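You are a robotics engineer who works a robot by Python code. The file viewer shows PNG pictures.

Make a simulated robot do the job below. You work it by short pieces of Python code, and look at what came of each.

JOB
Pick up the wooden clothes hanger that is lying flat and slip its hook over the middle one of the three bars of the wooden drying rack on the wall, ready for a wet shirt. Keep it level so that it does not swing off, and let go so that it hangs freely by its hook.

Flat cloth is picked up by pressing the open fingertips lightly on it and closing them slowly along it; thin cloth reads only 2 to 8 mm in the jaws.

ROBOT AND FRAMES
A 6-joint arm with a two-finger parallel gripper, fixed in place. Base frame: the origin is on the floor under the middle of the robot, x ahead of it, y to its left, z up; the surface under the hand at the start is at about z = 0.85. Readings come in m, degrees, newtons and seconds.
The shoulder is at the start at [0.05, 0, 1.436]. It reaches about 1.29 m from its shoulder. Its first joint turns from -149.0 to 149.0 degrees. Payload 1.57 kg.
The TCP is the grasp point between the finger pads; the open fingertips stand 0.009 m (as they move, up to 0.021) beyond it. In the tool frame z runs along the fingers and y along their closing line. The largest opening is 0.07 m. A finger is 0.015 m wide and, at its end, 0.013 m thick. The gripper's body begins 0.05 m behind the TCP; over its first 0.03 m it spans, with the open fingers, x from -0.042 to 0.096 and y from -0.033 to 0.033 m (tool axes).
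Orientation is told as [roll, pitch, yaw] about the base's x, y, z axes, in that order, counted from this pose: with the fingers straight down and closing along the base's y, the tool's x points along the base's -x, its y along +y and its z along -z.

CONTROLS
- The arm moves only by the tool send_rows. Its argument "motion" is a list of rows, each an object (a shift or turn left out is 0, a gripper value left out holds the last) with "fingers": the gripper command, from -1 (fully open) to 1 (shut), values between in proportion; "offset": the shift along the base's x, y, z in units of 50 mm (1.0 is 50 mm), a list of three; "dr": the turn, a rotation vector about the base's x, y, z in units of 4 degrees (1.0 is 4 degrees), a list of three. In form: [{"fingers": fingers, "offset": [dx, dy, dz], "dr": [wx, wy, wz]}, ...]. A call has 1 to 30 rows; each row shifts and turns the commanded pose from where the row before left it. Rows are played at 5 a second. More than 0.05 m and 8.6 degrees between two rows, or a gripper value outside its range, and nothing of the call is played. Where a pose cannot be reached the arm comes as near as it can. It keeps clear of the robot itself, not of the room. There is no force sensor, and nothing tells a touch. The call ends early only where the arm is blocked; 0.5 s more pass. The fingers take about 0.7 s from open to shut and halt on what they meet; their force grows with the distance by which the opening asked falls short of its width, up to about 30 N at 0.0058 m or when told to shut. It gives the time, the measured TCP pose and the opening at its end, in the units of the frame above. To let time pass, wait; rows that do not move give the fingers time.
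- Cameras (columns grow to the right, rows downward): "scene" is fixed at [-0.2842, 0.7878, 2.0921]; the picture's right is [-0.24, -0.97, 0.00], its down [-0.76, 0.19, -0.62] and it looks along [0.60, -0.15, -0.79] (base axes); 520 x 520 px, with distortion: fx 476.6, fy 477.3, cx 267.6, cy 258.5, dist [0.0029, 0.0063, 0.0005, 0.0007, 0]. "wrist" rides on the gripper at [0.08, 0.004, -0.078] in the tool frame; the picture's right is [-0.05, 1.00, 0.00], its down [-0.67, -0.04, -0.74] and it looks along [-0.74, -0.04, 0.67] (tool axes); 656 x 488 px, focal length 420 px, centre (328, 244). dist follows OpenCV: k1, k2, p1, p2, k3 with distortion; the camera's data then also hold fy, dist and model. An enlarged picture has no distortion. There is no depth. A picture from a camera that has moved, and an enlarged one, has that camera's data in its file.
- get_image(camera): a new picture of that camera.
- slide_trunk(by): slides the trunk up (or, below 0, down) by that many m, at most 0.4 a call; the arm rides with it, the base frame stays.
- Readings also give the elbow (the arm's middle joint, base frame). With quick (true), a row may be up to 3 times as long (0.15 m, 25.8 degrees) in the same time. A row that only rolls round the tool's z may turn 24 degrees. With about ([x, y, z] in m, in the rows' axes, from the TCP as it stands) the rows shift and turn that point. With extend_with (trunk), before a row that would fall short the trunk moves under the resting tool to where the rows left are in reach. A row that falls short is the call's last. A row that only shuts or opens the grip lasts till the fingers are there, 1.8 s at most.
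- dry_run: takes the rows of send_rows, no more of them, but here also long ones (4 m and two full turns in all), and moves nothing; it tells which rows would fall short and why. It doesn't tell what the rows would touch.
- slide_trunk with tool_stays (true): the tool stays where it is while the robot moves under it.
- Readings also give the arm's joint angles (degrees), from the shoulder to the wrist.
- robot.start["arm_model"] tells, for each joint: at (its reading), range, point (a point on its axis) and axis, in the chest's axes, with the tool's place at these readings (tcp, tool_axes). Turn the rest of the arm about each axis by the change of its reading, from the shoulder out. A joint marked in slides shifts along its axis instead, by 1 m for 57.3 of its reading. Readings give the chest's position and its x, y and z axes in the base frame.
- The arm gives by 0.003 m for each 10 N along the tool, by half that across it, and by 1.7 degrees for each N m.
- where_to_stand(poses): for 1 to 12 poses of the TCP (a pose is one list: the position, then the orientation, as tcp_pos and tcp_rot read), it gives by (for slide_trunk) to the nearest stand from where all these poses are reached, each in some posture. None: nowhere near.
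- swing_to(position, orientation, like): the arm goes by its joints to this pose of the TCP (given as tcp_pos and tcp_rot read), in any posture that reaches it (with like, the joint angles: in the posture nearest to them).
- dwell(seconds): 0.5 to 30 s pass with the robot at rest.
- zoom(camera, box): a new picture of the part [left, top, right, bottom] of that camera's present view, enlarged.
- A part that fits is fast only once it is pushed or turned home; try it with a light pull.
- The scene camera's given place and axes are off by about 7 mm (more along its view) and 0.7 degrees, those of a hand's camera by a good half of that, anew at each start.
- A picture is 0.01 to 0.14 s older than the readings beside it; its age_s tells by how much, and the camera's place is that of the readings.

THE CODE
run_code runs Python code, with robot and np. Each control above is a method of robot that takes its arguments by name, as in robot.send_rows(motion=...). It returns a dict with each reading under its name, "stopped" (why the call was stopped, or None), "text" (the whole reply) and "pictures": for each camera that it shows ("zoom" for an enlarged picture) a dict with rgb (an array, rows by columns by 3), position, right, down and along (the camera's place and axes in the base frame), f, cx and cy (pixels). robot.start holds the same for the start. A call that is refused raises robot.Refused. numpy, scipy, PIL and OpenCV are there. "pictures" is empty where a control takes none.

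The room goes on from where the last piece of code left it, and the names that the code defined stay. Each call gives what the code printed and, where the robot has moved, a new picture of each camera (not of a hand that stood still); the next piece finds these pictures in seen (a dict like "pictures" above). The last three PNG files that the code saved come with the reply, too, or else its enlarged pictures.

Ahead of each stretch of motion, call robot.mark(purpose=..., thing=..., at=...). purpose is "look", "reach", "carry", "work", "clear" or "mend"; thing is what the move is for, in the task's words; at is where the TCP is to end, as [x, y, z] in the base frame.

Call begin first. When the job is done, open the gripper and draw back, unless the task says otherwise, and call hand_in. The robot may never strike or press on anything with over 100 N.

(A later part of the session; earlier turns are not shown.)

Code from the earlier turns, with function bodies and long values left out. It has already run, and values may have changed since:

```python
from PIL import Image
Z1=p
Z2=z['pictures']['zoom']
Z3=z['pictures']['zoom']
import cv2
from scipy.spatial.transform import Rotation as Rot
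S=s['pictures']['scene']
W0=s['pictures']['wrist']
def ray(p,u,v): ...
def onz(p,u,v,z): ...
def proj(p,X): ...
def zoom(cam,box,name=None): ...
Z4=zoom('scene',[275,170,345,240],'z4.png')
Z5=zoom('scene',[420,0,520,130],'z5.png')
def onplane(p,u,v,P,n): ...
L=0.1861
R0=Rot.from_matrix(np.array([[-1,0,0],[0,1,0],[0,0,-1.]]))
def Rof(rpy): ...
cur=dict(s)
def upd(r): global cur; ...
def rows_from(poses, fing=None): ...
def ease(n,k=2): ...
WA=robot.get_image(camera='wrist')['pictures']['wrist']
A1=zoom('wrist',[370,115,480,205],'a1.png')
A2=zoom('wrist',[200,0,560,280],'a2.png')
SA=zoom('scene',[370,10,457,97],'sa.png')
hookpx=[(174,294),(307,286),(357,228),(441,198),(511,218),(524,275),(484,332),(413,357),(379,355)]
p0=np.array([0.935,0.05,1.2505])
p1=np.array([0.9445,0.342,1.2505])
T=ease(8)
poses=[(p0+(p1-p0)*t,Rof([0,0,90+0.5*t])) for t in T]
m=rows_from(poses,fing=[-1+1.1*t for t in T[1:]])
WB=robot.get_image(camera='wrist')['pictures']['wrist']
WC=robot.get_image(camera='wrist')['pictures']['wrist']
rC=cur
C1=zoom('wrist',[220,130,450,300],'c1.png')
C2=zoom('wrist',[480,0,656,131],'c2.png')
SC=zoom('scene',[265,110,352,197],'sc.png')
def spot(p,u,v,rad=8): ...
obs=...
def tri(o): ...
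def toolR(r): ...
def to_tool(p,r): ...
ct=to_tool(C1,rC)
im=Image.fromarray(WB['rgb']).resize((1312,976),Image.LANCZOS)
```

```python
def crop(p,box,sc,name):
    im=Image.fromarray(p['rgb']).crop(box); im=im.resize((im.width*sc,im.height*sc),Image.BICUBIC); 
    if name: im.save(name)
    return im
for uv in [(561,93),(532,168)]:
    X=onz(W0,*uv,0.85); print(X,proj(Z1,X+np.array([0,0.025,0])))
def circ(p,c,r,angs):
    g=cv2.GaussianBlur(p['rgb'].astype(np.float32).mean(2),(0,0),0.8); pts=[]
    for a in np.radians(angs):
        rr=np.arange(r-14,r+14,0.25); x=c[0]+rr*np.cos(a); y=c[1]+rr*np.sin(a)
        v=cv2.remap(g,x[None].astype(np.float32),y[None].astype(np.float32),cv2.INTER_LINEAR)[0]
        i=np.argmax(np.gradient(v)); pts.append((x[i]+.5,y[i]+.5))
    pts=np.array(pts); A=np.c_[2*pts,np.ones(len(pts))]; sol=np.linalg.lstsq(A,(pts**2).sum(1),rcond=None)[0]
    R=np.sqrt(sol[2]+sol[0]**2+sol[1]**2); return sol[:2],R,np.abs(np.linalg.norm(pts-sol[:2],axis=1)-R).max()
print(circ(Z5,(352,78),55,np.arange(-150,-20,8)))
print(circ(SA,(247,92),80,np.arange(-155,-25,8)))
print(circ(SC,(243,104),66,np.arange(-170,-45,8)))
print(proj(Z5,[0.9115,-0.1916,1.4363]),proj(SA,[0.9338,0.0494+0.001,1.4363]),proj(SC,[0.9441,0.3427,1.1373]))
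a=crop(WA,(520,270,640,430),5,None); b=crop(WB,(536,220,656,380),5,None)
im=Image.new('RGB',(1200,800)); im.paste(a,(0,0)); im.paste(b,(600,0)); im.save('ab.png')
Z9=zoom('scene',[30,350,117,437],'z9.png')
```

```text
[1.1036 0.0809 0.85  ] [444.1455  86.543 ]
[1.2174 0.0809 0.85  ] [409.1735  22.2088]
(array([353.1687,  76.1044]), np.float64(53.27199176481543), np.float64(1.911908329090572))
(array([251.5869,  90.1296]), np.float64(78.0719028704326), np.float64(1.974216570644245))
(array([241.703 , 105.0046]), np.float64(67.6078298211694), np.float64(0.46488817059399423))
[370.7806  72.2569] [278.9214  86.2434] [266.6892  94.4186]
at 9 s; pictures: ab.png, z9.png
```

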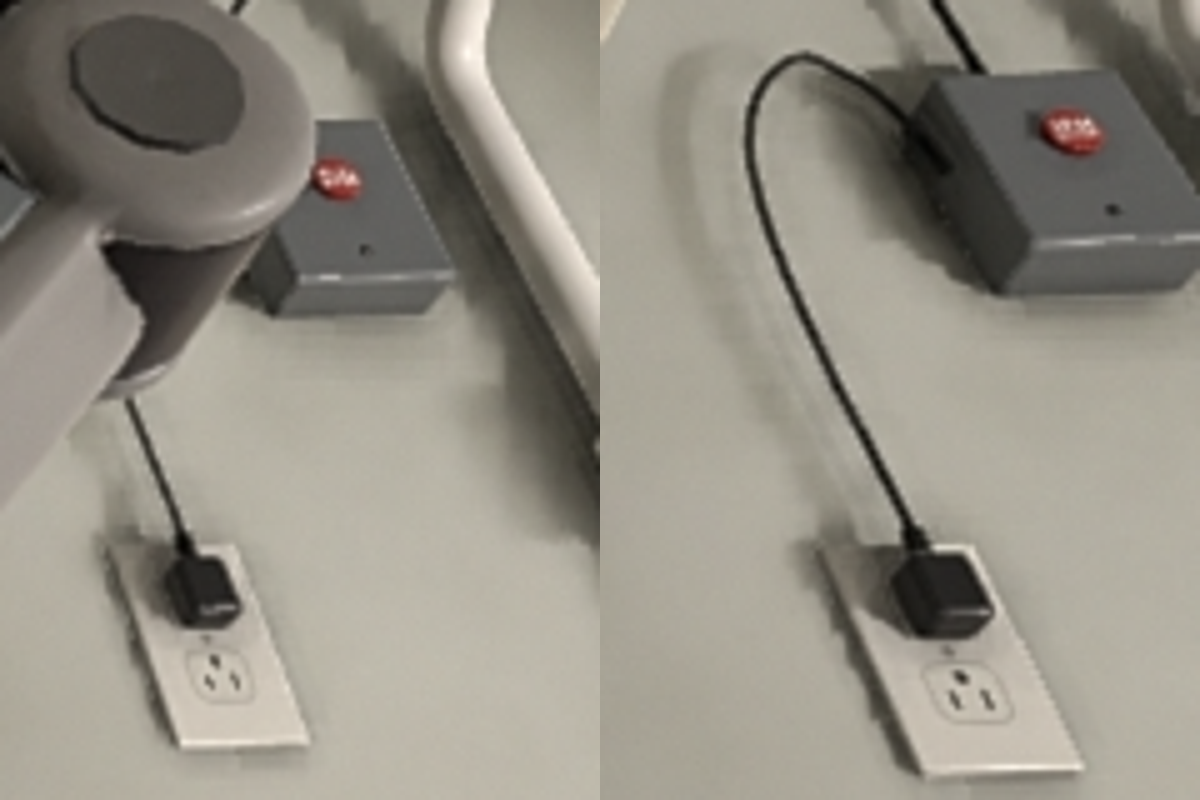

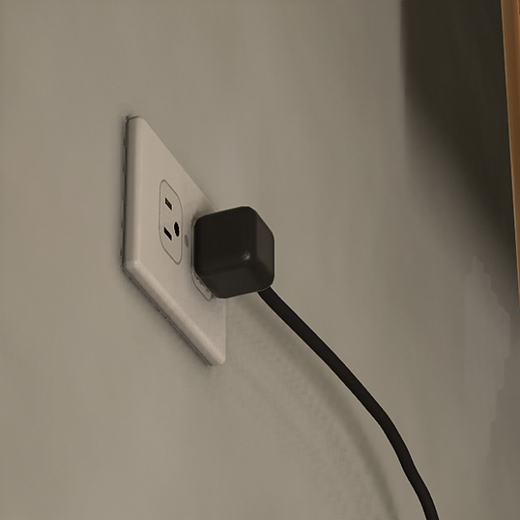

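```python
from scipy.optimize import least_squares
def iswrist(p): return np.linalg.norm(p['position']-S['position'])>1e-3
def camR(p):
    M=np.c_[p['right'],p['down'],p['along']]; U,_,Vt=np.linalg.svd(M); return U@Vt
def corr(p,x):
    c=x[:6] if iswrist(p) else x[6:12]
    R=camR(p); R2=R@Rot.from_rotvec(c[:3]).as_matrix(); q=dict(p)
    q['position']=p['position']+R@c[3:6]; q['right'],q['down'],q['along']=R2.T
    return q
# nominal camera in tool frame
CT=dict(WC); CT.update(position=np.array([0.0799,0.0043,-0.0779]),right=np.array([-0.0524,0.9986,-0.001]),down=np.array([-0.6667,-0.0350,-0.7445]),along=np.array([-0.7435,-0.0392,0.6676]))
def astool(p):
    q=dict(p); q.update({k:CT[k] for k in('position','right','down','along')}); return q
def toolpose(p):
    Rt=camR(p)@camR(CT).T; return p['position']-Rt@CT['position'],Rt
pts={'s1':obs['s1']+[(Z1,spot(Z1,7,179,7))],'s2':obs['s2']+[(Z1,spot(Z1,42,286,9))],'s3':obs['s3']+[(Z1,spot(Z1,111,143,6))],
 's4':[(A2,spot(A2,327,158,12)),(Z1,spot(Z1,382,250,9))],'s5':[(A2,spot(A2,302,247,7)),(Z1,spot(Z1,307,251,6))],
 's6':[(W0,spot(W0,561,93,9)),(Z1,spot(Z1,446,83,9))],'s7':[(W0,spot(W0,532,168,8)),(Z1,spot(Z1,411,18,9))],
 'stem':[(A1,(174,294)),(C2,(184,260)),(Z4,(227,270))],'bend':[(A1,(307,286)),(C2,(499,247)),(Z4,(247,320))],
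 'tip':[(A1,(379,355)),(C2,(581,431))],
 'gnd':[(WA,(520+215.5/5,270+661.5/5)),(WB,(536+361.5/5,220+677.5/5)),(Z9,(177,229))],
 'led':[(WA,(520+365/5,270+250/5)),(WB,(536+513/5,220+210/5))]}
known=[(Z5,(353.2,76.1),W0),(SA,(251.6,90.1),WA),(SC,(241.7,105.0),WC)]
sym=[((WC,spot(WC,216,259,20)),(WC,spot(WC,446,248,20)))]
sym=[((WC,(216.6,259.6)),(WC,(447.0,248.6))),((W0,(121.3,301.5)),(W0,(551.0,286.6)))]
vlines=[(WB,(205.5,166),(107.5,486)),(WC,(149.5,347),(107,487))]
names=list(pts); X0=np.concatenate([tri(pts[k])[0] for k in names])
def res(v,verbose=False):
    x=v[:12]; zs=v[12]; P=v[13:].reshape(-1,3); r=[]
    r+=list(x[:3]/np.radians(0.4))+list(x[3:6]/0.003)+list(x[6:9]/np.radians(0.6))+list(x[9:12]/0.007)
    for k,X in zip(names,P):
        for p,uv in pts[k]:
            q=corr(p,x); e=(proj(q,X)-uv)/p['f']; dist=np.linalg.norm(X-q['position'])
            sg=np.hypot(0.7/p['f'],0.0005/dist) if not iswrist(p) else np.linalg.norm([0.5/p['f'],0.0005/dist,0.001])
            r+=list(e/sg)
            if verbose: print(k,iswrist(p),(e/sg).round(1),end='; ')
        if k[0]=='s' and k[1].isdigit(): r.append((X[2]-zs)/0.0002)
        if verbose: print(X)
    for p,uv,w in known:
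        t,Rt=toolpose(w); e=(proj(corr(p,x),t-L*Rt[:,2])-uv)/2.5; r+=list(e)
        if verbose: print('ball',e)
    for (p,a),(p2,b) in sym:
        q=corr(astool(p),x); A_=onplane(q,*a,np.array([0.009,0,0]),np.array([1.,0,0])); B_=onplane(q,*b,np.array([0.009,0,0]),np.array([1.,0,0]))
        r+=[(A_[1]+B_[1])/0.0006,(A_[2]-B_[2])/0.0005]
        if verbose: print('sym',A_,B_)
    for p,a,b in vlines:
        q=corr(p,x); n=np.cross(ray(q,*a),ray(q,*b)); n/=np.linalg.norm(n); r.append(n[2]/0.004)
        if verbose: print('vl',n[2])
    return np.array(r)
sol=least_squares(res,np.r_[np.zeros(12),0.85,X0],x_scale=0.01,loss='soft_l1'); XC=sol.x[:12]
res(sol.x,True); cov=np.linalg.inv(sol.jac.T@sol.jac); sd=np.sqrt(np.diag(cov))
print(np.degrees(XC[:3]),XC[3:6],np.degrees(XC[6:9]),XC[9:12],'zs',sol.x[12],sd[:13])
q=corr(astool(C1),XC); print(q['position'])
for n,(u,v),y in [('Lnear',(160,97),-1),('Lfar',(180,208),-1),('Rnear',(470,80),1),('Rfar',(465,192),1),('Lbase',(141,436),-1),('Rbase',(511,420),1)]:
    print(n,onplane(q,u,v,np.array([0,y*0.0157,0]),np.array([0,1.,0])))
print(toolpose(WC))
```

```text
s1 True [-0.2  0.5]; s1 True [-0.  -0.6]; s1 True [ 0.4 -0.5]; s1 False [-0.4 -0.2]; [1.0797 0.5758 0.8461]
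s2 True [-0.2  0.5]; s2 True [-0.4 -0.9]; s2 True [0.4 0.1]; s2 False [-0.2  0.2]; [0.9206 0.573  0.8461]
s3 True [-0.4  0.3]; s3 True [-0.3 -1. ]; s3 True [0.6 0.2]; s3 False [-0.2 -0.2]; [1.1071 0.4583 0.8461]
s4 True [-1.1  0.5]; s4 False [0.9 2.2]; [0.8864 0.2356 0.8461]
s5 True [ 0.7 -0.7]; s5 False [-0.8 -0.8]; [0.9017 0.3071 0.8461]
s6 True [0.3 0.3]; s6 False [0.3 0.1]; [1.1141 0.0822 0.8461]
s7 True [0.4 0.2]; s7 False [ 0.4 -0.2]; [1.23   0.0804 0.846 ]
stem True [-0.3 -0.6]; stem True [0.2 0.3]; stem False [-0.1 -0.1]; [0.8593 0.3495 0.8546]
bend True [0.3 0.3]; bend True [-0.2 -0. ]; bend False [0.3 0.1]; [0.8246 0.3499 0.8547]
tip True [0.  0.1]; tip True [-0.  -0.1]; [0.8031 0.3752 0.8536]
gnd True [0.3 1.4]; gnd True [-0.5 -0.5]; gnd False [0.1 0.1]; [0.351  1.1898 0.8805]
led True [0.8 0.6]; led True [-0.6 -0.5]; [0.1845 1.1574 0.6394]
ball [-0.632   0.1333]
ball [-0.5286  0.7446]
ball [ 0.4332 -1.8396]
sym [ 0.009  -0.026  -0.0154] [ 0.009   0.0261 -0.0151]
sym [ 0.009  -0.0449 -0.0259] [ 0.009   0.0449 -0.0263]
vl -0.0006235489716837866
vl 0.0014987285241936708
[-0.6069 -0.484   0.5345] [-0.0003 -0.0026 -0.0001] [0.1733 0.4205 0.1859] [0.0005 0.0014 0.0041] zs 0.8460624101697243 [0.0011 0.0013 0.0016 0.0003 0.0019 0.0016 0.003  0.0024 0.0016 0.0042
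 0.0047 0.0038 0.0024]
[ 0.0817  0.0041 -0.076 ]
Lnear [ 0.0065 -0.0157  0.0221]
Lfar [-0.008  -0.0157  0.0211]
Rnear [0.0067 0.0157 0.0218]
Rfar [-0.0084  0.0157  0.0218]
Lbase [-0.0015 -0.0157 -0.0146]
Rbase [ 0.0019  0.0157 -0.017 ]
(array([0.9433, 0.3417, 0.9504]), array([[ 0.0049, -1.    , -0.0021],
       [-1.    , -0.0048, -0.0048],
       [ 0.0047,  0.0021, -1.    ]]))
at 9 s; pictures: none, as the robot has not moved
```

```python
zs=sol.x[12]; zh=zs+0.008
def edges_row(p,v,u0,u1):
    im=p['rgb'].astype(float); sc=(im[v-1:v+2,u0:u1,0]-im[v-1:v+2,u0:u1,2]).mean(0)/(im[v-1:v+2,u0:u1].mean(2).mean(0)+1)
    i=np.where(sc>0.6)[0]; return u0+i[0],u0+i[-1]+1
q=corr(WC,XC)
for v in (5,40,80,120,160,200,240,280):
    a,b=edges_row(WC,v,280,345); A_,B_=onz(q,a,v+.5,zh),onz(q,b,v+.5,zh); print(v,(A_+B_)/2,A_[0]-B_[0])
H=np.array([onz(corr(A1,XC),u,v,zh) for u,v in hookpx]); print(H)
q=corr(A2,XC)
for n,(u,v) in dict(endR=(227,44),endL=(259,455),bar1=(232,110),bar2=(253,420),barm=(246,293),apex=(347,293)).items(): print(n,onz(q,u,v,zh))
Sc=corr(S,XC)
for z in (1.3,1.4,1.5):
    print(z,[onz(corr(Z2,XC),u,v,z) for u,v in [(97,138),(266,115),(427,95)]],[onz(corr(Z3,XC),u,v,z) for u,v in [(17,455),(237,398),(441,346)]])
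```

```text
5 [0.9501 0.3189 0.8541] 0.008673127802551361
40 [0.9503 0.3318 0.8541] 0.008800205411419793
80 [0.9501 0.3487 0.8541] 0.008597482439141269
120 [0.9501 0.3682 0.8541] 0.008826518746410272
160 [0.9501 0.3912 0.8541] 0.00808511312189486
200 [0.9501 0.4186 0.8541] 0.008308926395786842
240 [0.9498 0.4519 0.8541] 0.007967599459526409
280 [0.9494 0.493  0.8541] 0.00891675881516274
[[0.859  0.3505 0.8541]
 [0.8247 0.3501 0.8541]
 [0.8139 0.3323 0.8541]
 [0.794  0.3244 0.8541]
 [0.7755 0.3317 0.8541]
 [0.7692 0.3501 0.8541]
 [0.7765 0.3685 0.8541]
 [0.7941 0.376  0.8541]
 [0.8032 0.3747 0.8541]]
endR [0.9492 0.1507 0.8541]
endL [0.9474 0.551  0.8541]
bar1 [0.9491 0.1919 0.8541]
bar2 [0.9508 0.497  0.8541]
barm [0.9486 0.3427 0.8541]
apex [0.8671 0.348  0.8541]
1.3 [array([1.0211, 1.1233, 1.3   ]), array([1.0215, 0.9437, 1.3   ]), array([1.018 , 0.7659, 1.3   ])] [array([-0.0181,  1.1218,  1.3   ]), array([-0.0171,  0.9443,  1.3   ]), array([-0.0169,  0.7669,  1.3   ])]
1.4 [array([0.8556, 1.0806, 1.4   ]), array([0.8559, 0.9238, 1.4   ]), array([0.8529, 0.7685, 1.4   ])] [array([-0.0517,  1.0793,  1.4   ]), array([-0.0508,  0.9243,  1.4   ]), array([-0.0506,  0.7694,  1.4   ])]
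1.5 [array([0.6901, 1.0379, 1.5   ]), array([0.6904, 0.9039, 1.5   ]), array([0.6878, 0.7712, 1.5   ])] [array([-0.0853,  1.0368,  1.5   ]), array([-0.0846,  0.9043,  1.5   ]), array([-0.0844,  0.772 ,  1.5   ])]
at 9 s; pictures: none, as the robot has not moved
```

```python
robot.mark(purpose='reach',thing='wooden clothes hanger',at=[0.950,0.350,0.871])
r=upd(robot.send_rows(motion=[dict(offset=[0.0064/0.05,0.008/0.05,0],dr=[0,0,-0.2/4])]))
r=upd(robot.slide_trunk(by=-0.0795))
WD=robot.get_image(camera='wrist')['pictures']['wrist']; rD=cur
print(toolpose(WD))
D1=zoom('wrist',[220,90,450,260],'d1.png')
SD=zoom('scene',[265,150,352,237],'sd.png')
```

```text
{'stopped': None, 'time': 9.7, 'tcp_pos': [0.949, 0.3496, 0.9492], 'tcp_rot': [0.1, 0.2, 90.3], 'opening': 0.0314, 'joint angles': [-21.3, 0.0, 12.9, 14.9, -0.2, -90.2, -68.9], 'chest position': [0.0003, 0.0004, 1.1371]}
{'stopped': None, 'time': 11.1, 'tcp_pos': [0.949, 0.3499, 0.8695], 'tcp_rot': [0.1, 0.2, 90.3], 'opening': 0.0314, 'joint angles': [-21.3, 0.0, 12.9, 14.9, -0.2, -90.1, -69.0], 'chest position': [-0.0, 0.0012, 1.0556]}
(array([0.9497, 0.3504, 0.8711]), array([[ 0.0029, -1.    , -0.0019],
       [-1.    , -0.0029, -0.0016],
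       [ 0.0016,  0.0019, -1.    ]]))
at 11 s; pictures: scene, wrist, d1.png, sd.png
```

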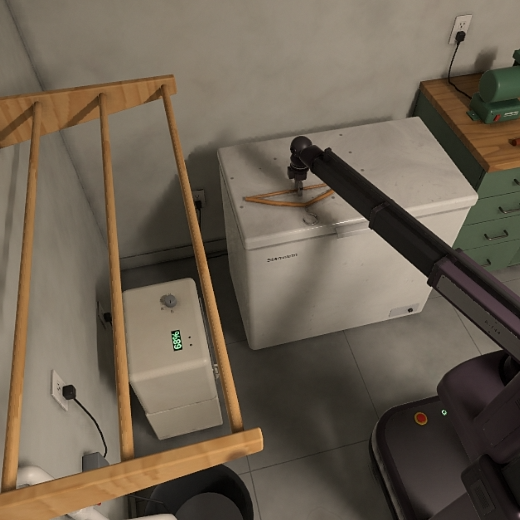

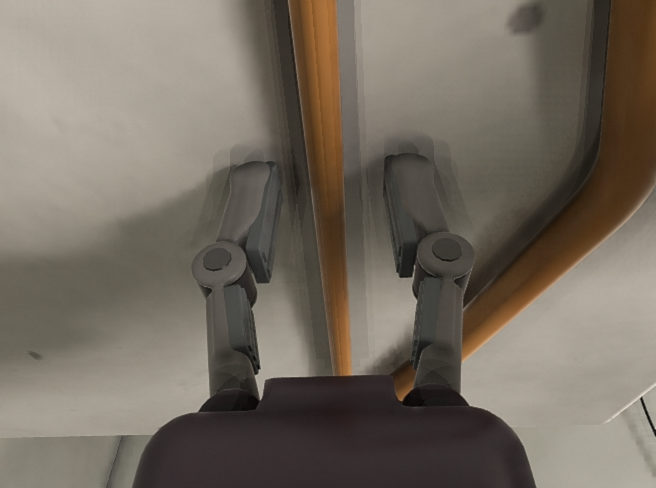

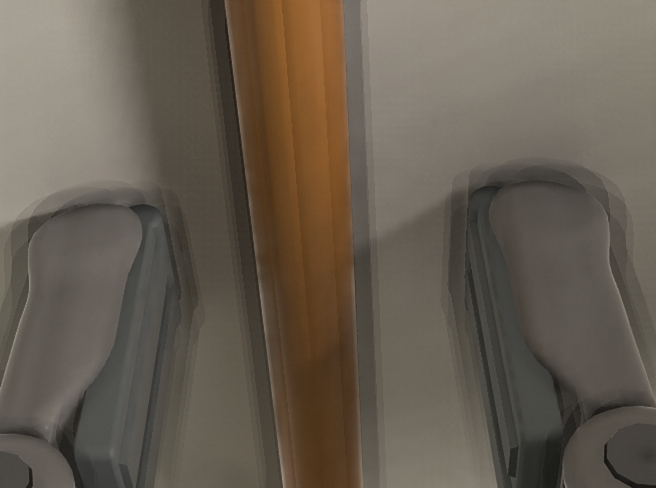

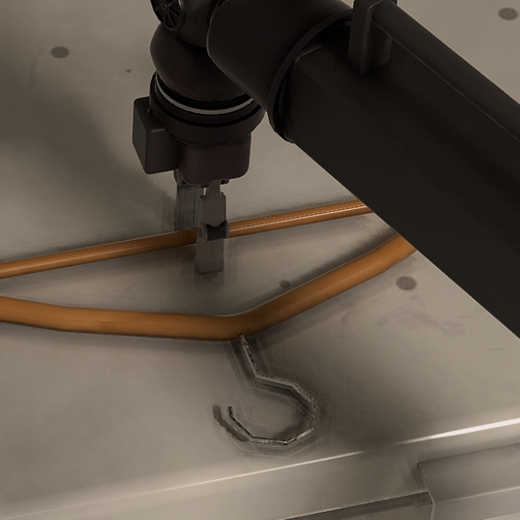

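```python
pts['s5'].append((WD,spot(WD,524,19,18))); pts['s3'].append((WD,spot(WD,35,355,9)))
sol=least_squares(res,sol.x,x_scale=0.01,loss='soft_l1'); XC=sol.x[:12]; res(sol.x,True)
print(np.degrees(XC[:3]),XC[3:6],np.degrees(XC[6:9]),XC[9:12],'zs',sol.x[12])
q=corr(astool(C1),XC)
for n,(u,v),y in [('Lnear',(160,97),-1),('Lfar',(180,208),-1),('Rnear',(470,80),1),('Rfar',(465,192),1)]:
    print(n,onplane(q,u,v,np.array([0,y*0.0157,0]),np.array([0,1.,0])))
q=corr(WD,XC)
for v in (5,80,160,240):
    a,b=edges_row(WD,v,280,360); A_,B_=onz(q,a,v+.5,sol.x[12]+.008),onz(q,b,v+.5,sol.x[12]+.008); print(v,(A_+B_)/2,A_[0]-B_[0])
```

```text
s1 True [-0.1  0.3]; s1 True [-0.1 -0.9]; s1 True [ 0.2 -0. ]; s1 False [-0.4 -0.1]; [1.0797 0.5752 0.8464]
s2 True [-0.1  0.3]; s2 True [-0.4 -1.1]; s2 True [0.3 0.6]; s2 False [-0.1  0.1]; [0.9208 0.5725 0.8464]
s3 True [-0.4  0.2]; s3 True [-0.6 -1.3]; s3 True [-0.1  0.8]; s3 False [-0.2 -0.4]; s3 True [ 1.4 -0.9]; [1.1073 0.4578 0.8465]
s4 True [-1.   0.5]; s4 False [0.8 2.1]; [0.8866 0.2354 0.8464]
s5 True [0.6 0.8]; s5 False [-2.5 -0.7]; s5 True [ 0.  -0.8]; [0.902  0.3083 0.8464]
s6 True [0.4 0.4]; s6 False [0.5 0.1]; [1.1139 0.0817 0.8464]
s7 True [0.5 0.2]; s7 False [ 0.4 -0.2]; [1.2298 0.0799 0.8464]
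stem True [-0.2 -0.9]; stem True [0.2 0.5]; stem False [ 0. -0.]; [0.8596 0.3491 0.8547]
bend True [ 0.2 -0. ]; bend True [-0.2  0.2]; bend False [0.4 0. ]; [0.825  0.3495 0.8548]
tip True [-0.1 -0.3]; tip True [0.  0.1]; [0.8035 0.3747 0.8538]
gnd True [0.3 1.3]; gnd True [-0.4 -0.6]; gnd False [0.1 0.1]; [0.3519 1.1893 0.881 ]
led True [0.7 0.6]; led True [-0.6 -0.5]; [0.1858 1.157  0.6403]
ball [-0.6739  0.1361]
ball [-0.572   0.7597]
ball [ 0.28  -1.676]
sym [ 0.009  -0.0261 -0.0146] [ 0.009   0.0262 -0.0143]
sym [ 0.009  -0.045  -0.0252] [ 0.009   0.0451 -0.0256]
vl -0.0007617024452056432
vl 0.0013614574981941272
[-0.6691 -0.5125  0.5323] [-0.0002 -0.0032  0.    ] [0.1819 0.4647 0.2107] [-0.0006  0.0011  0.0051] zs 0.8464218833186633
Lnear [ 0.0068 -0.0157  0.0226]
Lfar [-0.0077 -0.0157  0.0216]
Rnear [0.0071 0.0157 0.0222]
Rfar [-0.008   0.0157  0.0222]
5 [0.9505 0.3002 0.8544] 0.009073048817752172
80 [0.9505 0.3161 0.8544] 0.008970403151386974
160 [0.9506 0.3389 0.8544] 0.009202364255543438
240 [0.9507 0.3716 0.8544] 0.007890039228336532
at 11 s; pictures: none, as the robot has not moved
```

```python
robot.mark(purpose='reach',thing='wooden clothes hanger',at=[0.950,0.350,0.871])
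r=upd(robot.send_rows(motion=[dict(fingers=1)]))
WE=robot.get_image(camera='wrist')['pictures']['wrist']; print(toolpose(WE))
Z10=zoom('scene',[0,80,87,167],'z10.png')
SE=zoom('scene',[265,150,352,237],'se.png')
print(onplane(corr(Z2,XC),2,253,np.array([0,1.195,0]),np.array([0,1.,0])))
```

```text
{'stopped': None, 'time': 11.8, 'tcp_pos': [0.9497, 0.3501, 0.8699], 'tcp_rot': [-0.1, 0.0, 90.2], 'opening': 0.0096, 'joint angles': [-21.3, 0.0, 12.9, 14.9, -0.1, -90.1, -69.0], 'chest position': [-0.0008, 0.0004, 1.0565]}
(array([0.9494, 0.3503, 0.8713]), array([[ 0.0044, -1.    ,  0.0015],
       [-1.    , -0.0044, -0.003 ],
       [ 0.003 , -0.0015, -1.    ]]))
[0.8134 1.195  1.3193]
at 12 s; pictures: scene, wrist, z10.png, se.png
```

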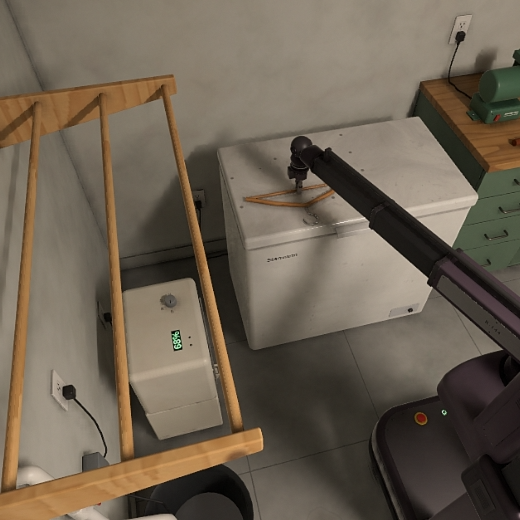

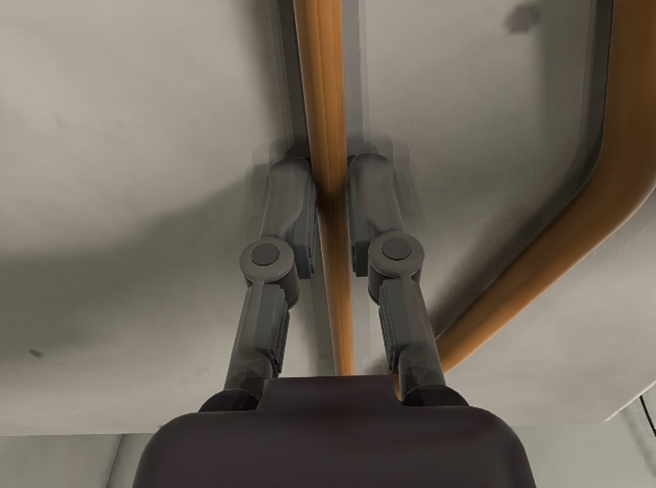

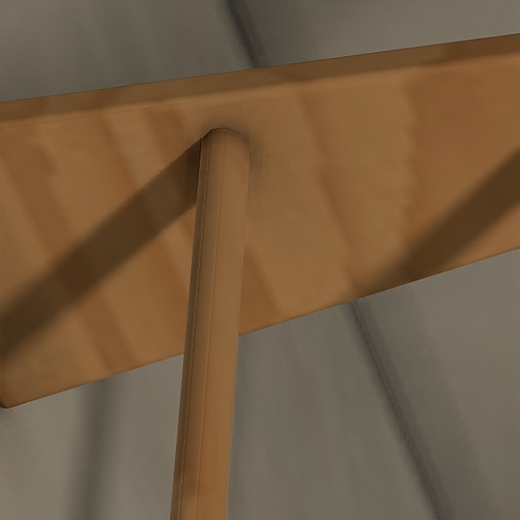

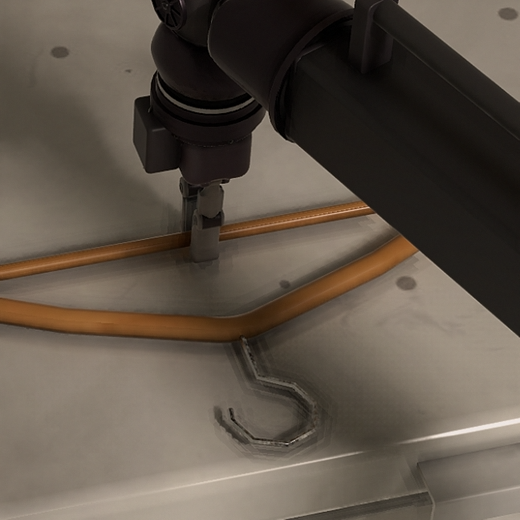

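```python
robot.mark(purpose='carry',thing='wooden clothes hanger',at=[0.950,0.350,0.991])
r=upd(robot.slide_trunk(by=0.12))
WF=robot.get_image(camera='wrist')['pictures']['wrist']; print(toolpose(WF))
SF=zoom('scene',[240,115,370,245],'sf.png')
```

```text
{'stopped': None, 'time': 13.8, 'tcp_pos': [0.9494, 0.3495, 0.9903], 'tcp_rot': [-0.1, 0.1, 90.3], 'opening': 0.0096, 'joint angles': [-21.3, 0.0, 12.9, 14.9, -0.2, -90.1, -69.0], 'chest position': [-0.0003, -0.0009, 1.1753]}
(array([0.9483, 0.3502, 0.9909]), array([[ 0.0033, -1.    , -0.0003],
       [-1.    , -0.0033, -0.0023],
       [ 0.0023,  0.0003, -1.    ]]))
at 14 s; pictures: scene, wrist, sf.png
```

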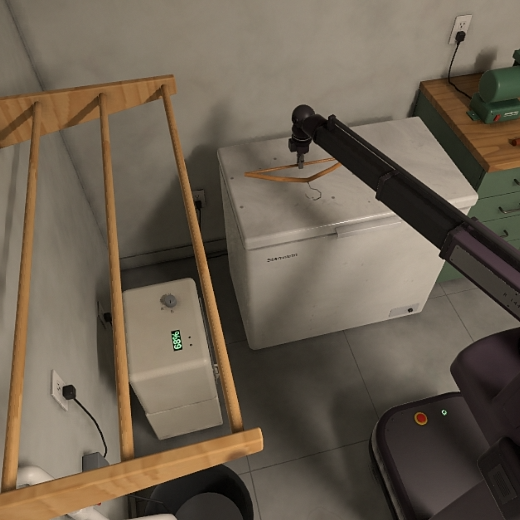

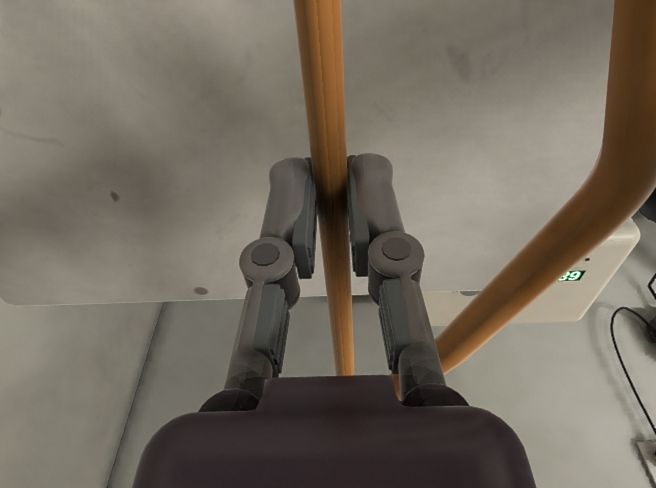

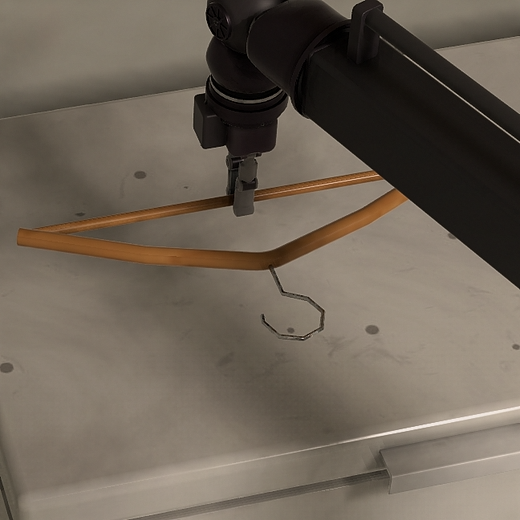

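```python
Rg=Rof([0,0,90.2])
def pose_w(w,Rr):  # wrist centre -> TCP pose
    return (np.array(w)+L*(Rr*R0).as_matrix()[:,2],Rr)
w0=np.array([0.949,0.350,1.1765]); w1=np.array([0.295,0.68,1.1765])
N=28
u=(np.arange(N)+.5)/N
vs=np.minimum(np.minimum(u/0.15,1),np.clip((1-u)/0.55,0,1)**1.3); sS=np.r_[0,np.cumsum(vs)/vs.sum()]
vt=np.minimum(np.minimum(0.25*np.minimum(u/0.1,1)+np.clip(u-0.35,0,1)*2.0,1),np.clip((1-u)/0.12,0,1)); sT=np.r_[0,np.cumsum(vt)/vt.sum()]
poses=[]
for a,b in zip(sS,sT):
    w=w0+(w1-w0)*a; Rr=Rot.from_euler('y',90*b,degrees=True)*Rof([0,0,90.2-0.2*b]); poses.append(pose_w(w,Rr))
    d=np.array([w[0]-0.05,w[1],0]); d/=np.linalg.norm(d); print(round(np.degrees(np.arccos(d@(Rr*R0).as_matrix()[:,2]))),end=' ')
m=rows_from(poses)
print(max(np.linalg.norm(r['offset']) for r in m),max(np.linalg.norm(r['dr']) for r in m)*4,poses[-1][0])
print(robot.dry_run(motion=m)['text'])
```

```text
90 90 91 92 94 95 96 97 98 99 100 101 102 103 104 105 106 107 108 108 109 110 110 110 110 110 110 110 110 1.004906048439439 6.120233676495694 [0.1089 0.68   1.1765]
would fall short: row 15, 16, 17, 21, 22, 23, 24, 25, 26, 27, 28 (row 15: the arm can't take that pose from this posture; short by 0.036 m and 3.0 degrees; another posture of the arm reaches the last pose; with extend_with the robot looks for a place from which the rows are in reach)
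at 14 s; pictures: scene, wrist
```

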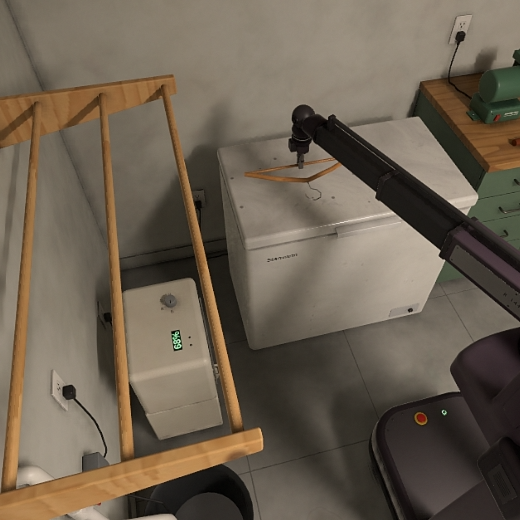

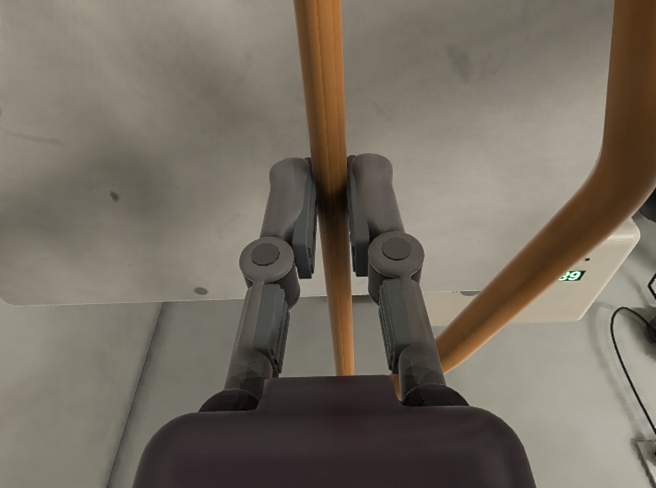

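```python
def joints(w,Rr):
    phi=np.arctan2(w[1],w[0]-0.05); rad=np.hypot(w[1],w[0]-0.05)
    M=Rot.from_euler('z',-phi).as_matrix()@(Rr*R0).as_matrix(); z=M[:,2]
    j6=-np.degrees(np.arccos(z[0])); j5=np.degrees(np.arctan2(z[1],-z[2]))
    B=Rot.from_euler('x',j5,degrees=True)*Rot.from_euler('y',-(j6+90),degrees=True)
    Q=B.inv().as_matrix()@M@R0.inv().as_matrix(); j7=-np.degrees(np.arctan2(Q[1,0],Q[0,0]))
    return np.array([-np.degrees(phi),rad,j5,j6,j7])
for i,(p,Rr) in enumerate(poses):
    w=p-L*(Rr*R0).as_matrix()[:,2]; print(i,w,joints(w,Rr).round(2))
def test(wf,Rf):
    pf=pose_w(wf,Rf); mm=rows_from([poses[0],pf]); return robot.dry_run(motion=mm)['text']
Rv=Rot.from_euler('y',90,degrees=True)*Rof([0,0,90])
for wf in ([0.295,0.68],[0.25,0.68],[0.2,0.68],[0.15,0.68],[0.38,0.92],[0.3,0.92],[0.25,0.92]):
    wf=np.r_[wf,1.1765]; print(joints(wf,Rv).round(1),robot.where_to_stand(poses=[list(pose_w(wf,Rv)[0])+list(Rv.as_euler('xyz',degrees=True))])['text'],test(wf,Rv)[:260])
```

```text
0 [0.949  0.35   1.1765] [-21.27   0.96   0.   -90.   -68.93]
1 [0.9445 0.3523 1.1765] [-21.5    0.96   0.1  -90.25 -68.7 ]
2 [0.9309 0.3591 1.1765] [-22.18   0.95   0.41 -91.01 -68.01]
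3 [0.9083 0.3706 1.1765] [-23.35   0.93   0.98 -92.26 -66.82]
4 [0.8766 0.3865 1.1765] [-25.06   0.91   1.69 -93.61 -65.08]
5 [0.8386 0.4057 1.1765] [-27.23   0.89   2.53 -94.91 -62.85]
6 [0.8006 0.4249 1.1765] [-29.51   0.86   3.49 -96.13 -60.48]
7 [0.7626 0.4441 1.1765] [-31.93   0.84   4.56 -97.27 -57.96]
8 [0.7245 0.4633 1.1765] [-34.48   0.82   5.76 -98.32 -55.28]
9 [0.6865 0.4824 1.1765] [-37.16   0.8    7.09 -99.25 -52.44]
10 [0.6485 0.5016 1.1765] [ -39.97    0.78    8.55 -100.06  -49.45]
11 [0.6105 0.5208 1.1765] [ -42.9     0.77   10.34 -100.93  -46.28]
12 [0.5725 0.54   1.1765] [ -45.94    0.75   12.6  -101.92  -42.9 ]
13 [0.5345 0.5592 1.1765] [ -49.09    0.74   15.37 -102.93  -39.31]
14 [0.4993 0.5769 1.1765] [ -52.09    0.73   18.63 -103.97  -35.76]
15 [0.4673 0.5931 1.1765] [ -54.87    0.73   22.38 -105.    -32.29]
16 [0.4383 0.6077 1.1765] [ -57.42    0.72   26.62 -105.98  -28.91]
17 [0.4123 0.6208 1.1765] [ -59.73    0.72   31.35 -106.89  -25.62]
18 [0.3892 0.6325 1.1765] [ -61.8     0.72   36.58 -107.72  -22.42]
19 [0.3689 0.6427 1.1765] [ -63.61    0.72   42.28 -108.46  -19.3 ]
20 [0.3514 0.6516 1.1765] [ -65.18    0.72   48.47 -109.1   -16.25]
21 [0.3364 0.6591 1.1765] [ -66.51    0.72   55.03 -109.6   -13.28]
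22 [0.324  0.6653 1.1765] [ -67.61    0.72   61.61 -109.92  -10.49]
23 [0.3141 0.6704 1.1765] [ -68.5     0.72   68.17 -110.09   -7.88]
24 [0.3064 0.6742 1.1765] [ -69.18    0.72   74.73 -110.15   -5.4 ]
25 [0.3009 0.677  1.1765] [ -69.67    0.72   81.27 -110.11   -3.04]
26 [0.2973 0.6788 1.1765] [ -69.98    0.72   86.12 -109.97   -1.33]
27 [0.2954 0.6798 1.1765] [ -70.15    0.72   89.03 -109.85   -0.33]
28 [0.295  0.68   1.1765] [ -70.19    0.72   90.   -109.81    0.  ]
[ -70.2    0.7   90.  -109.8    0. ] by: 0.0 would fall short: row 1 (row 1: the arm can't take that pose from this posture; short by 0.916 m and 89.0 degrees; another posture of the arm reaches the last pose; with extend_with the robot looks for a place from which the rows are in reach)
[ -73.6    0.7   90.  -106.4    0. ] by: 0.0 would fall short: row 1 (row 1: the arm can't take that pose from this posture; short by 0.957 m and 90.0 degrees; another posture of the arm reaches the last pose; with extend_with the robot looks for a place from which the rows are in reach)
[ -77.6    0.7   90.  -102.4    0. ] by: 0.0 would fall short: row 1 (row 1: the arm can't take that pose from this posture; short by 0.997 m and 89.0 degrees; another posture of the arm reaches the last pose; with extend_with the robot looks for a place from which the rows are in reach)
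[-81.6   0.7  90.  -98.4   0. ] by: 0.0 would fall short: row 1 (row 1: the arm can't take that pose from this posture; short by 1.044 m and 89.0 degrees; another posture of the arm reaches the last pose; with extend_with the robot looks for a place from which the rows are in reach)
[ -70.3    1.    90.  -109.7    0. ] by: 0.0 would fall short: row 1 (row 1: the arm can't take that pose from this posture; short by 0.959 m and 90.0 degrees; another posture of the arm reaches the last pose; with extend_with the robot looks for a place from which the rows are in reach)
[ -74.8    1.    90.  -105.2    0. ] by: 0.0 would fall short: row 1 (row 1: the arm can't take that pose from this posture; short by 1.016 m and 89.0 degrees; another posture of the arm reaches the last pose; with extend_with the robot looks for a place from which the rows are in reach)
[ -77.7    0.9   90.  -102.3    0. ] by: 0.0 would fall short: row 1 (row 1: the arm can't take that pose from this posture; short by 1.057 m and 89.0 degrees; another posture of the arm reaches the last pose; with extend_with the robot looks for a place from which the rows are in reach)
at 14 s; pictures: scene, wrist
```

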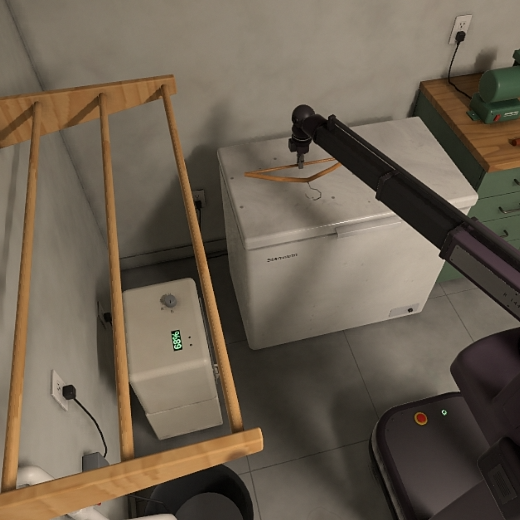

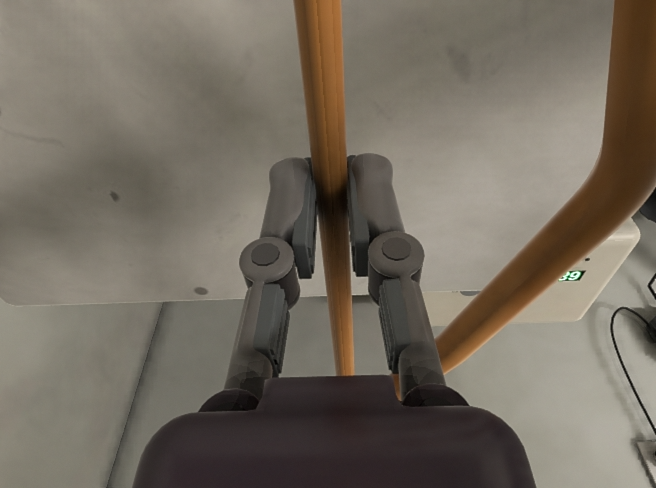

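```python
def test2(wf,n=18,psi=0):
    P=[poses[0]]+[pose_w(wf,Rot.from_euler('z',psi,degrees=True)*Rot.from_euler('y',90*i/n,degrees=True)*Rof([0,0,90])) for i in range(n+1)]
    return robot.dry_run(motion=rows_from(P))['text']
for wf in ([0.295,0.68],[0.25,0.68],[0.2,0.68],[0.15,0.68],[0.38,0.92],[0.42,0.92],[0.34,0.92],[0.3,0.92],[0.25,0.92]):
    wf=np.r_[wf,1.1765]; print(joints(wf,Rv).round(1),test2(wf)[:260])
```

```text
[ -70.2    0.7   90.  -109.8    0. ] would fall short: row 1, 2 (row 1: the arm can't take that pose from this posture; short by 0.061 m and 0.0 degrees; another posture of the arm reaches the last pose; with extend_with the robot looks for a place from which the rows are in reach)
[ -73.6    0.7   90.  -106.4    0. ] would fall short: row 1, 2, 3, 4 (row 1: the arm can't take that pose from this posture; short by 0.109 m and 0.0 degrees; another posture of the arm reaches the last pose; with extend_with the robot looks for a place from which the rows are in reach)
[ -77.6    0.7   90.  -102.4    0. ] would fall short: row 1, 2, 3 (row 1: the arm can't take that pose from this posture; short by 0.156 m and 0.0 degrees; another posture of the arm reaches the last pose; with extend_with the robot looks for a place from which the rows are in reach)
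[-81.6   0.7  90.  -98.4   0. ] would fall short: row 1, 2 (row 1: the arm can't take that pose from this posture; short by 0.204 m and 0.0 degrees; another posture of the arm reaches the last pose; with extend_with the robot looks for a place from which the rows are in reach)
[ -70.3    1.    90.  -109.7    0. ] would fall short: row 1, 2, 3 (row 1: the arm can't take that pose from this posture; short by 0.154 m and 0.0 degrees; another posture of the arm reaches the last pose; with extend_with the robot looks for a place from which the rows are in reach)
[ -68.1    1.    90.  -111.9    0. ] would fall short: row 1, 2, 3, 4 (row 1: the arm can't take that pose from this posture; short by 0.11 m and 0.0 degrees; another posture of the arm reaches the last pose; with extend_with the robot looks for a place from which the rows are in reach)
[ -72.5    1.    90.  -107.5    0. ] would fall short: row 1, 2, 3 (row 1: the arm can't take that pose from this posture; short by 0.16 m and 0.0 degrees; another posture of the arm reaches the last pose; with extend_with the robot looks for a place from which the rows are in reach)
[ -74.8    1.    90.  -105.2    0. ] would fall short: row 1, 2 (row 1: the arm can't take that pose from this posture; short by 0.204 m and 0.0 degrees; another posture of the arm reaches the last pose; with extend_with the robot looks for a place from which the rows are in reach)
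[ -77.7    0.9   90.  -102.3    0. ] would fall short: row 1 (row 1: the arm can't take that pose from this posture; short by 0.249 m and 0.0 degrees; another posture of the arm reaches the last pose; with extend_with the robot looks for a place from which the rows are in reach)
at 14 s; pictures: scene, wrist
```

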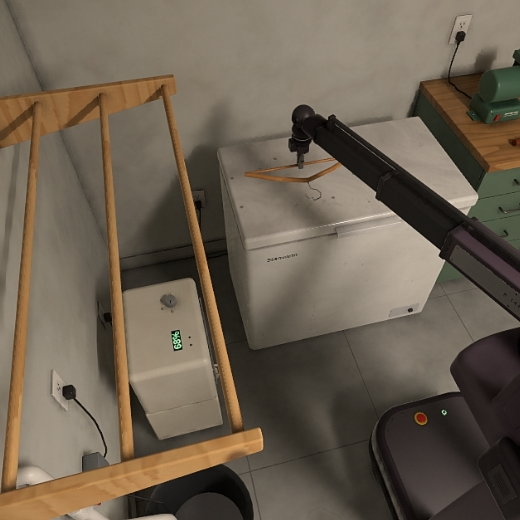

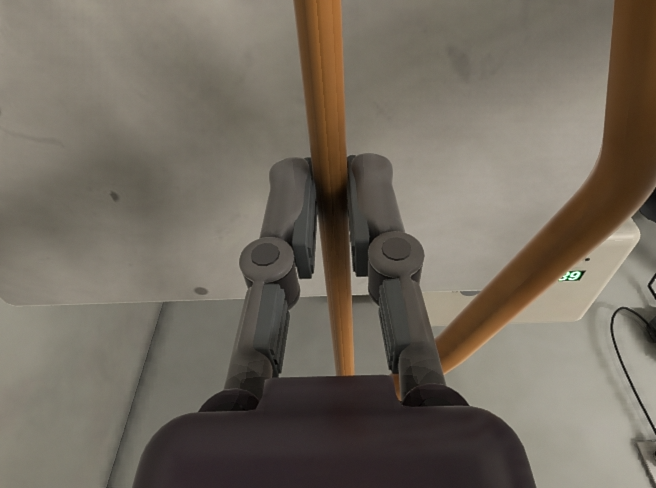

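```python
def carry(w1,N=29,k0=0.25,u0=0.35,g=2.0,dz=0,e=0.55):
    u=(np.arange(N)+.5)/N
    vs=np.minimum(np.minimum(u/0.15,1),np.clip((1-u)/e,0,1)**1.3); sS=np.r_[0,np.cumsum(vs)/vs.sum()]
    vt=np.minimum(np.minimum(k0*np.minimum(u/0.1,1)+np.clip(u-u0,0,1)*g,1),np.clip((1-u)/0.12,0,1)); sT=np.r_[0,np.cumsum(vt)/vt.sum()]
    P=[];J=[]
    for a,b in zip(sS,sT):
        w=w0+(np.r_[w1,w0[2]+dz]-w0)*a; Rr=Rot.from_euler('y',90*b,degrees=True)*Rof([0,0,90.2-0.2*b]); P.append(pose_w(w,Rr)); J.append(joints(w,Rr))
    return P,np.array(J)
for kw in (dict(N=28),dict(N=29),dict(N=30),dict(dz=0.001),dict(dz=-0.001),dict(k0=0.1,N=30),dict(k0=0.0,N=30),dict(k0=0.1,u0=0.45,g=3,N=30)):
  for w1 in ([0.295,0.68],[0.27,0.68]):
    P,J=carry(w1,**kw); mm=rows_from(P)
    print(kw,w1,round(max(np.linalg.norm(r['offset']) for r in mm),2),round(max(np.linalg.norm(r['dr']) for r in mm)*4,1),J[:,3].min().round(1),robot.dry_run(motion=mm)['text'][:170])
```

```text
{'N': 28} [0.295, 0.68] 1.0 6.1 -110.1 would fall short: row 15, 16, 17, 21, 22, 23, 24, 25, 26, 27, 28 (row 15: the arm can't take that pose from this posture; short by 0.036 m and 3.0 degrees; another postur
{'N': 28} [0.27, 0.68] 1.03 6.1 -108.4 would fall short: row 14, 15, 16, 17 (row 14: the arm can't take that pose from this posture; short by 0.039 m and 2.0 degrees; another posture of the arm reaches the las
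{'N': 29} [0.295, 0.68] 0.96 5.9 -110.1 would fall short: row 14, 22, 23, 24, 25, 26, 27, 28 (row 14: the arm can't take that pose from this posture; short by 0.012 m and 1.0 degrees; another posture of the arm
{'N': 29} [0.27, 0.68] 0.99 5.9 -108.4 would fall short: row 14, 22, 23, 24, 25, 26, 27, 28 (row 14: the arm can't take that pose from this posture; short by 0.013 m and 1.0 degrees; another posture of the arm
{'N': 30} [0.295, 0.68] 0.94 5.7 -110.1 would fall short: row 14, 23, 24, 25, 26, 27, 28, 29, 30 (row 14: the arm can't take that pose from this posture; short by 0.012 m and 1.0 degrees; another posture of the
{'N': 30} [0.27, 0.68] 0.96 5.7 -108.4 would fall short: row 14, 23, 24, 25, 26, 27, 28, 29, 30 (row 14: the arm can't take that pose from this posture; short by 0.012 m and 1.0 degrees; another posture of the
{'dz': 0.001} [0.295, 0.68] 0.96 5.9 -110.1 would fall short: row 14, 22, 23, 24, 25, 26, 27, 28 (row 14: the arm can't take that pose from this posture; short by 0.024 m and 1.0 degrees; another posture of the arm
{'dz': 0.001} [0.27, 0.68] 0.99 5.9 -108.4 would fall short: row 14, 22, 23, 24, 25, 26, 27, 28 (row 14: the arm can't take that pose from this posture; short by 0.037 m and 2.0 degrees; another posture of the arm
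{'dz': -0.001} [0.295, 0.68] 0.96 5.9 -110.1 would fall short: row 16, 22, 23, 24, 25, 26, 27, 28 (row 16: the arm can't take that pose from this posture; short by 0.023 m and 2.0 degrees; another posture of the arm
{'dz': -0.001} [0.27, 0.68] 0.99 5.9 -108.4 would fall short: row 16, 22, 23, 24, 25, 26, 27, 28 (row 16: the arm can't take that pose from this posture; short by 0.023 m and 2.0 degrees; another posture of the arm
{'k0': 0.1, 'N': 30} [0.295, 0.68] 0.92 7.2 -110.0 would fall short: row 14, 24, 25, 26, 27, 28, 29, 30 (row 14: the arm can't take that pose from this posture; short by 0.012 m and 0.0 degrees; another posture of the arm
{'k0': 0.1, 'N': 30} [0.27, 0.68] 0.94 7.2 -108.2 would fall short: row 14 (row 14: the arm can't take that pose from this posture; short by 0.012 m and 0.0 degrees; another posture of the arm reaches the last pose; with
{'k0': 0.0, 'N': 30} [0.295, 0.68] 0.9 8.8 -109.9 would fall short: row 14, 16, 17, 18, 19, 25, 26 (row 14: the arm can't take that pose from this posture; short by 0.011 m and 0.0 degrees; another posture of the arm rea
{'k0': 0.0, 'N': 30} [0.27, 0.68] 0.92 8.8 -108.0 would fall short: row 14, 16, 17, 18, 19, 25, 26 (row 14: the arm can't take that pose from this posture; short by 0.012 m and 0.0 degrees; another posture of the arm rea
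{'k0': 0.1, 'u0': 0.45, 'g': 3, 'N': 30} [0.295, 0.68] 0.84 7.6 -110.0 would fall short: row 14, 24, 25, 26, 27, 28, 29, 30 (row 14: the arm can't take that pose from this posture; short by 0.011 m and 0.0 degrees; another posture of the arm
{'k0': 0.1, 'u0': 0.45, 'g': 3, 'N': 30} [0.27, 0.68] 0.86 7.6 -108.1 would fall short: row 14 (row 14: the arm can't take that pose from this posture; short by 0.011 m and 0.0 degrees; another posture of the arm reaches the last pose; with
at 14 s; pictures: scene, wrist
```

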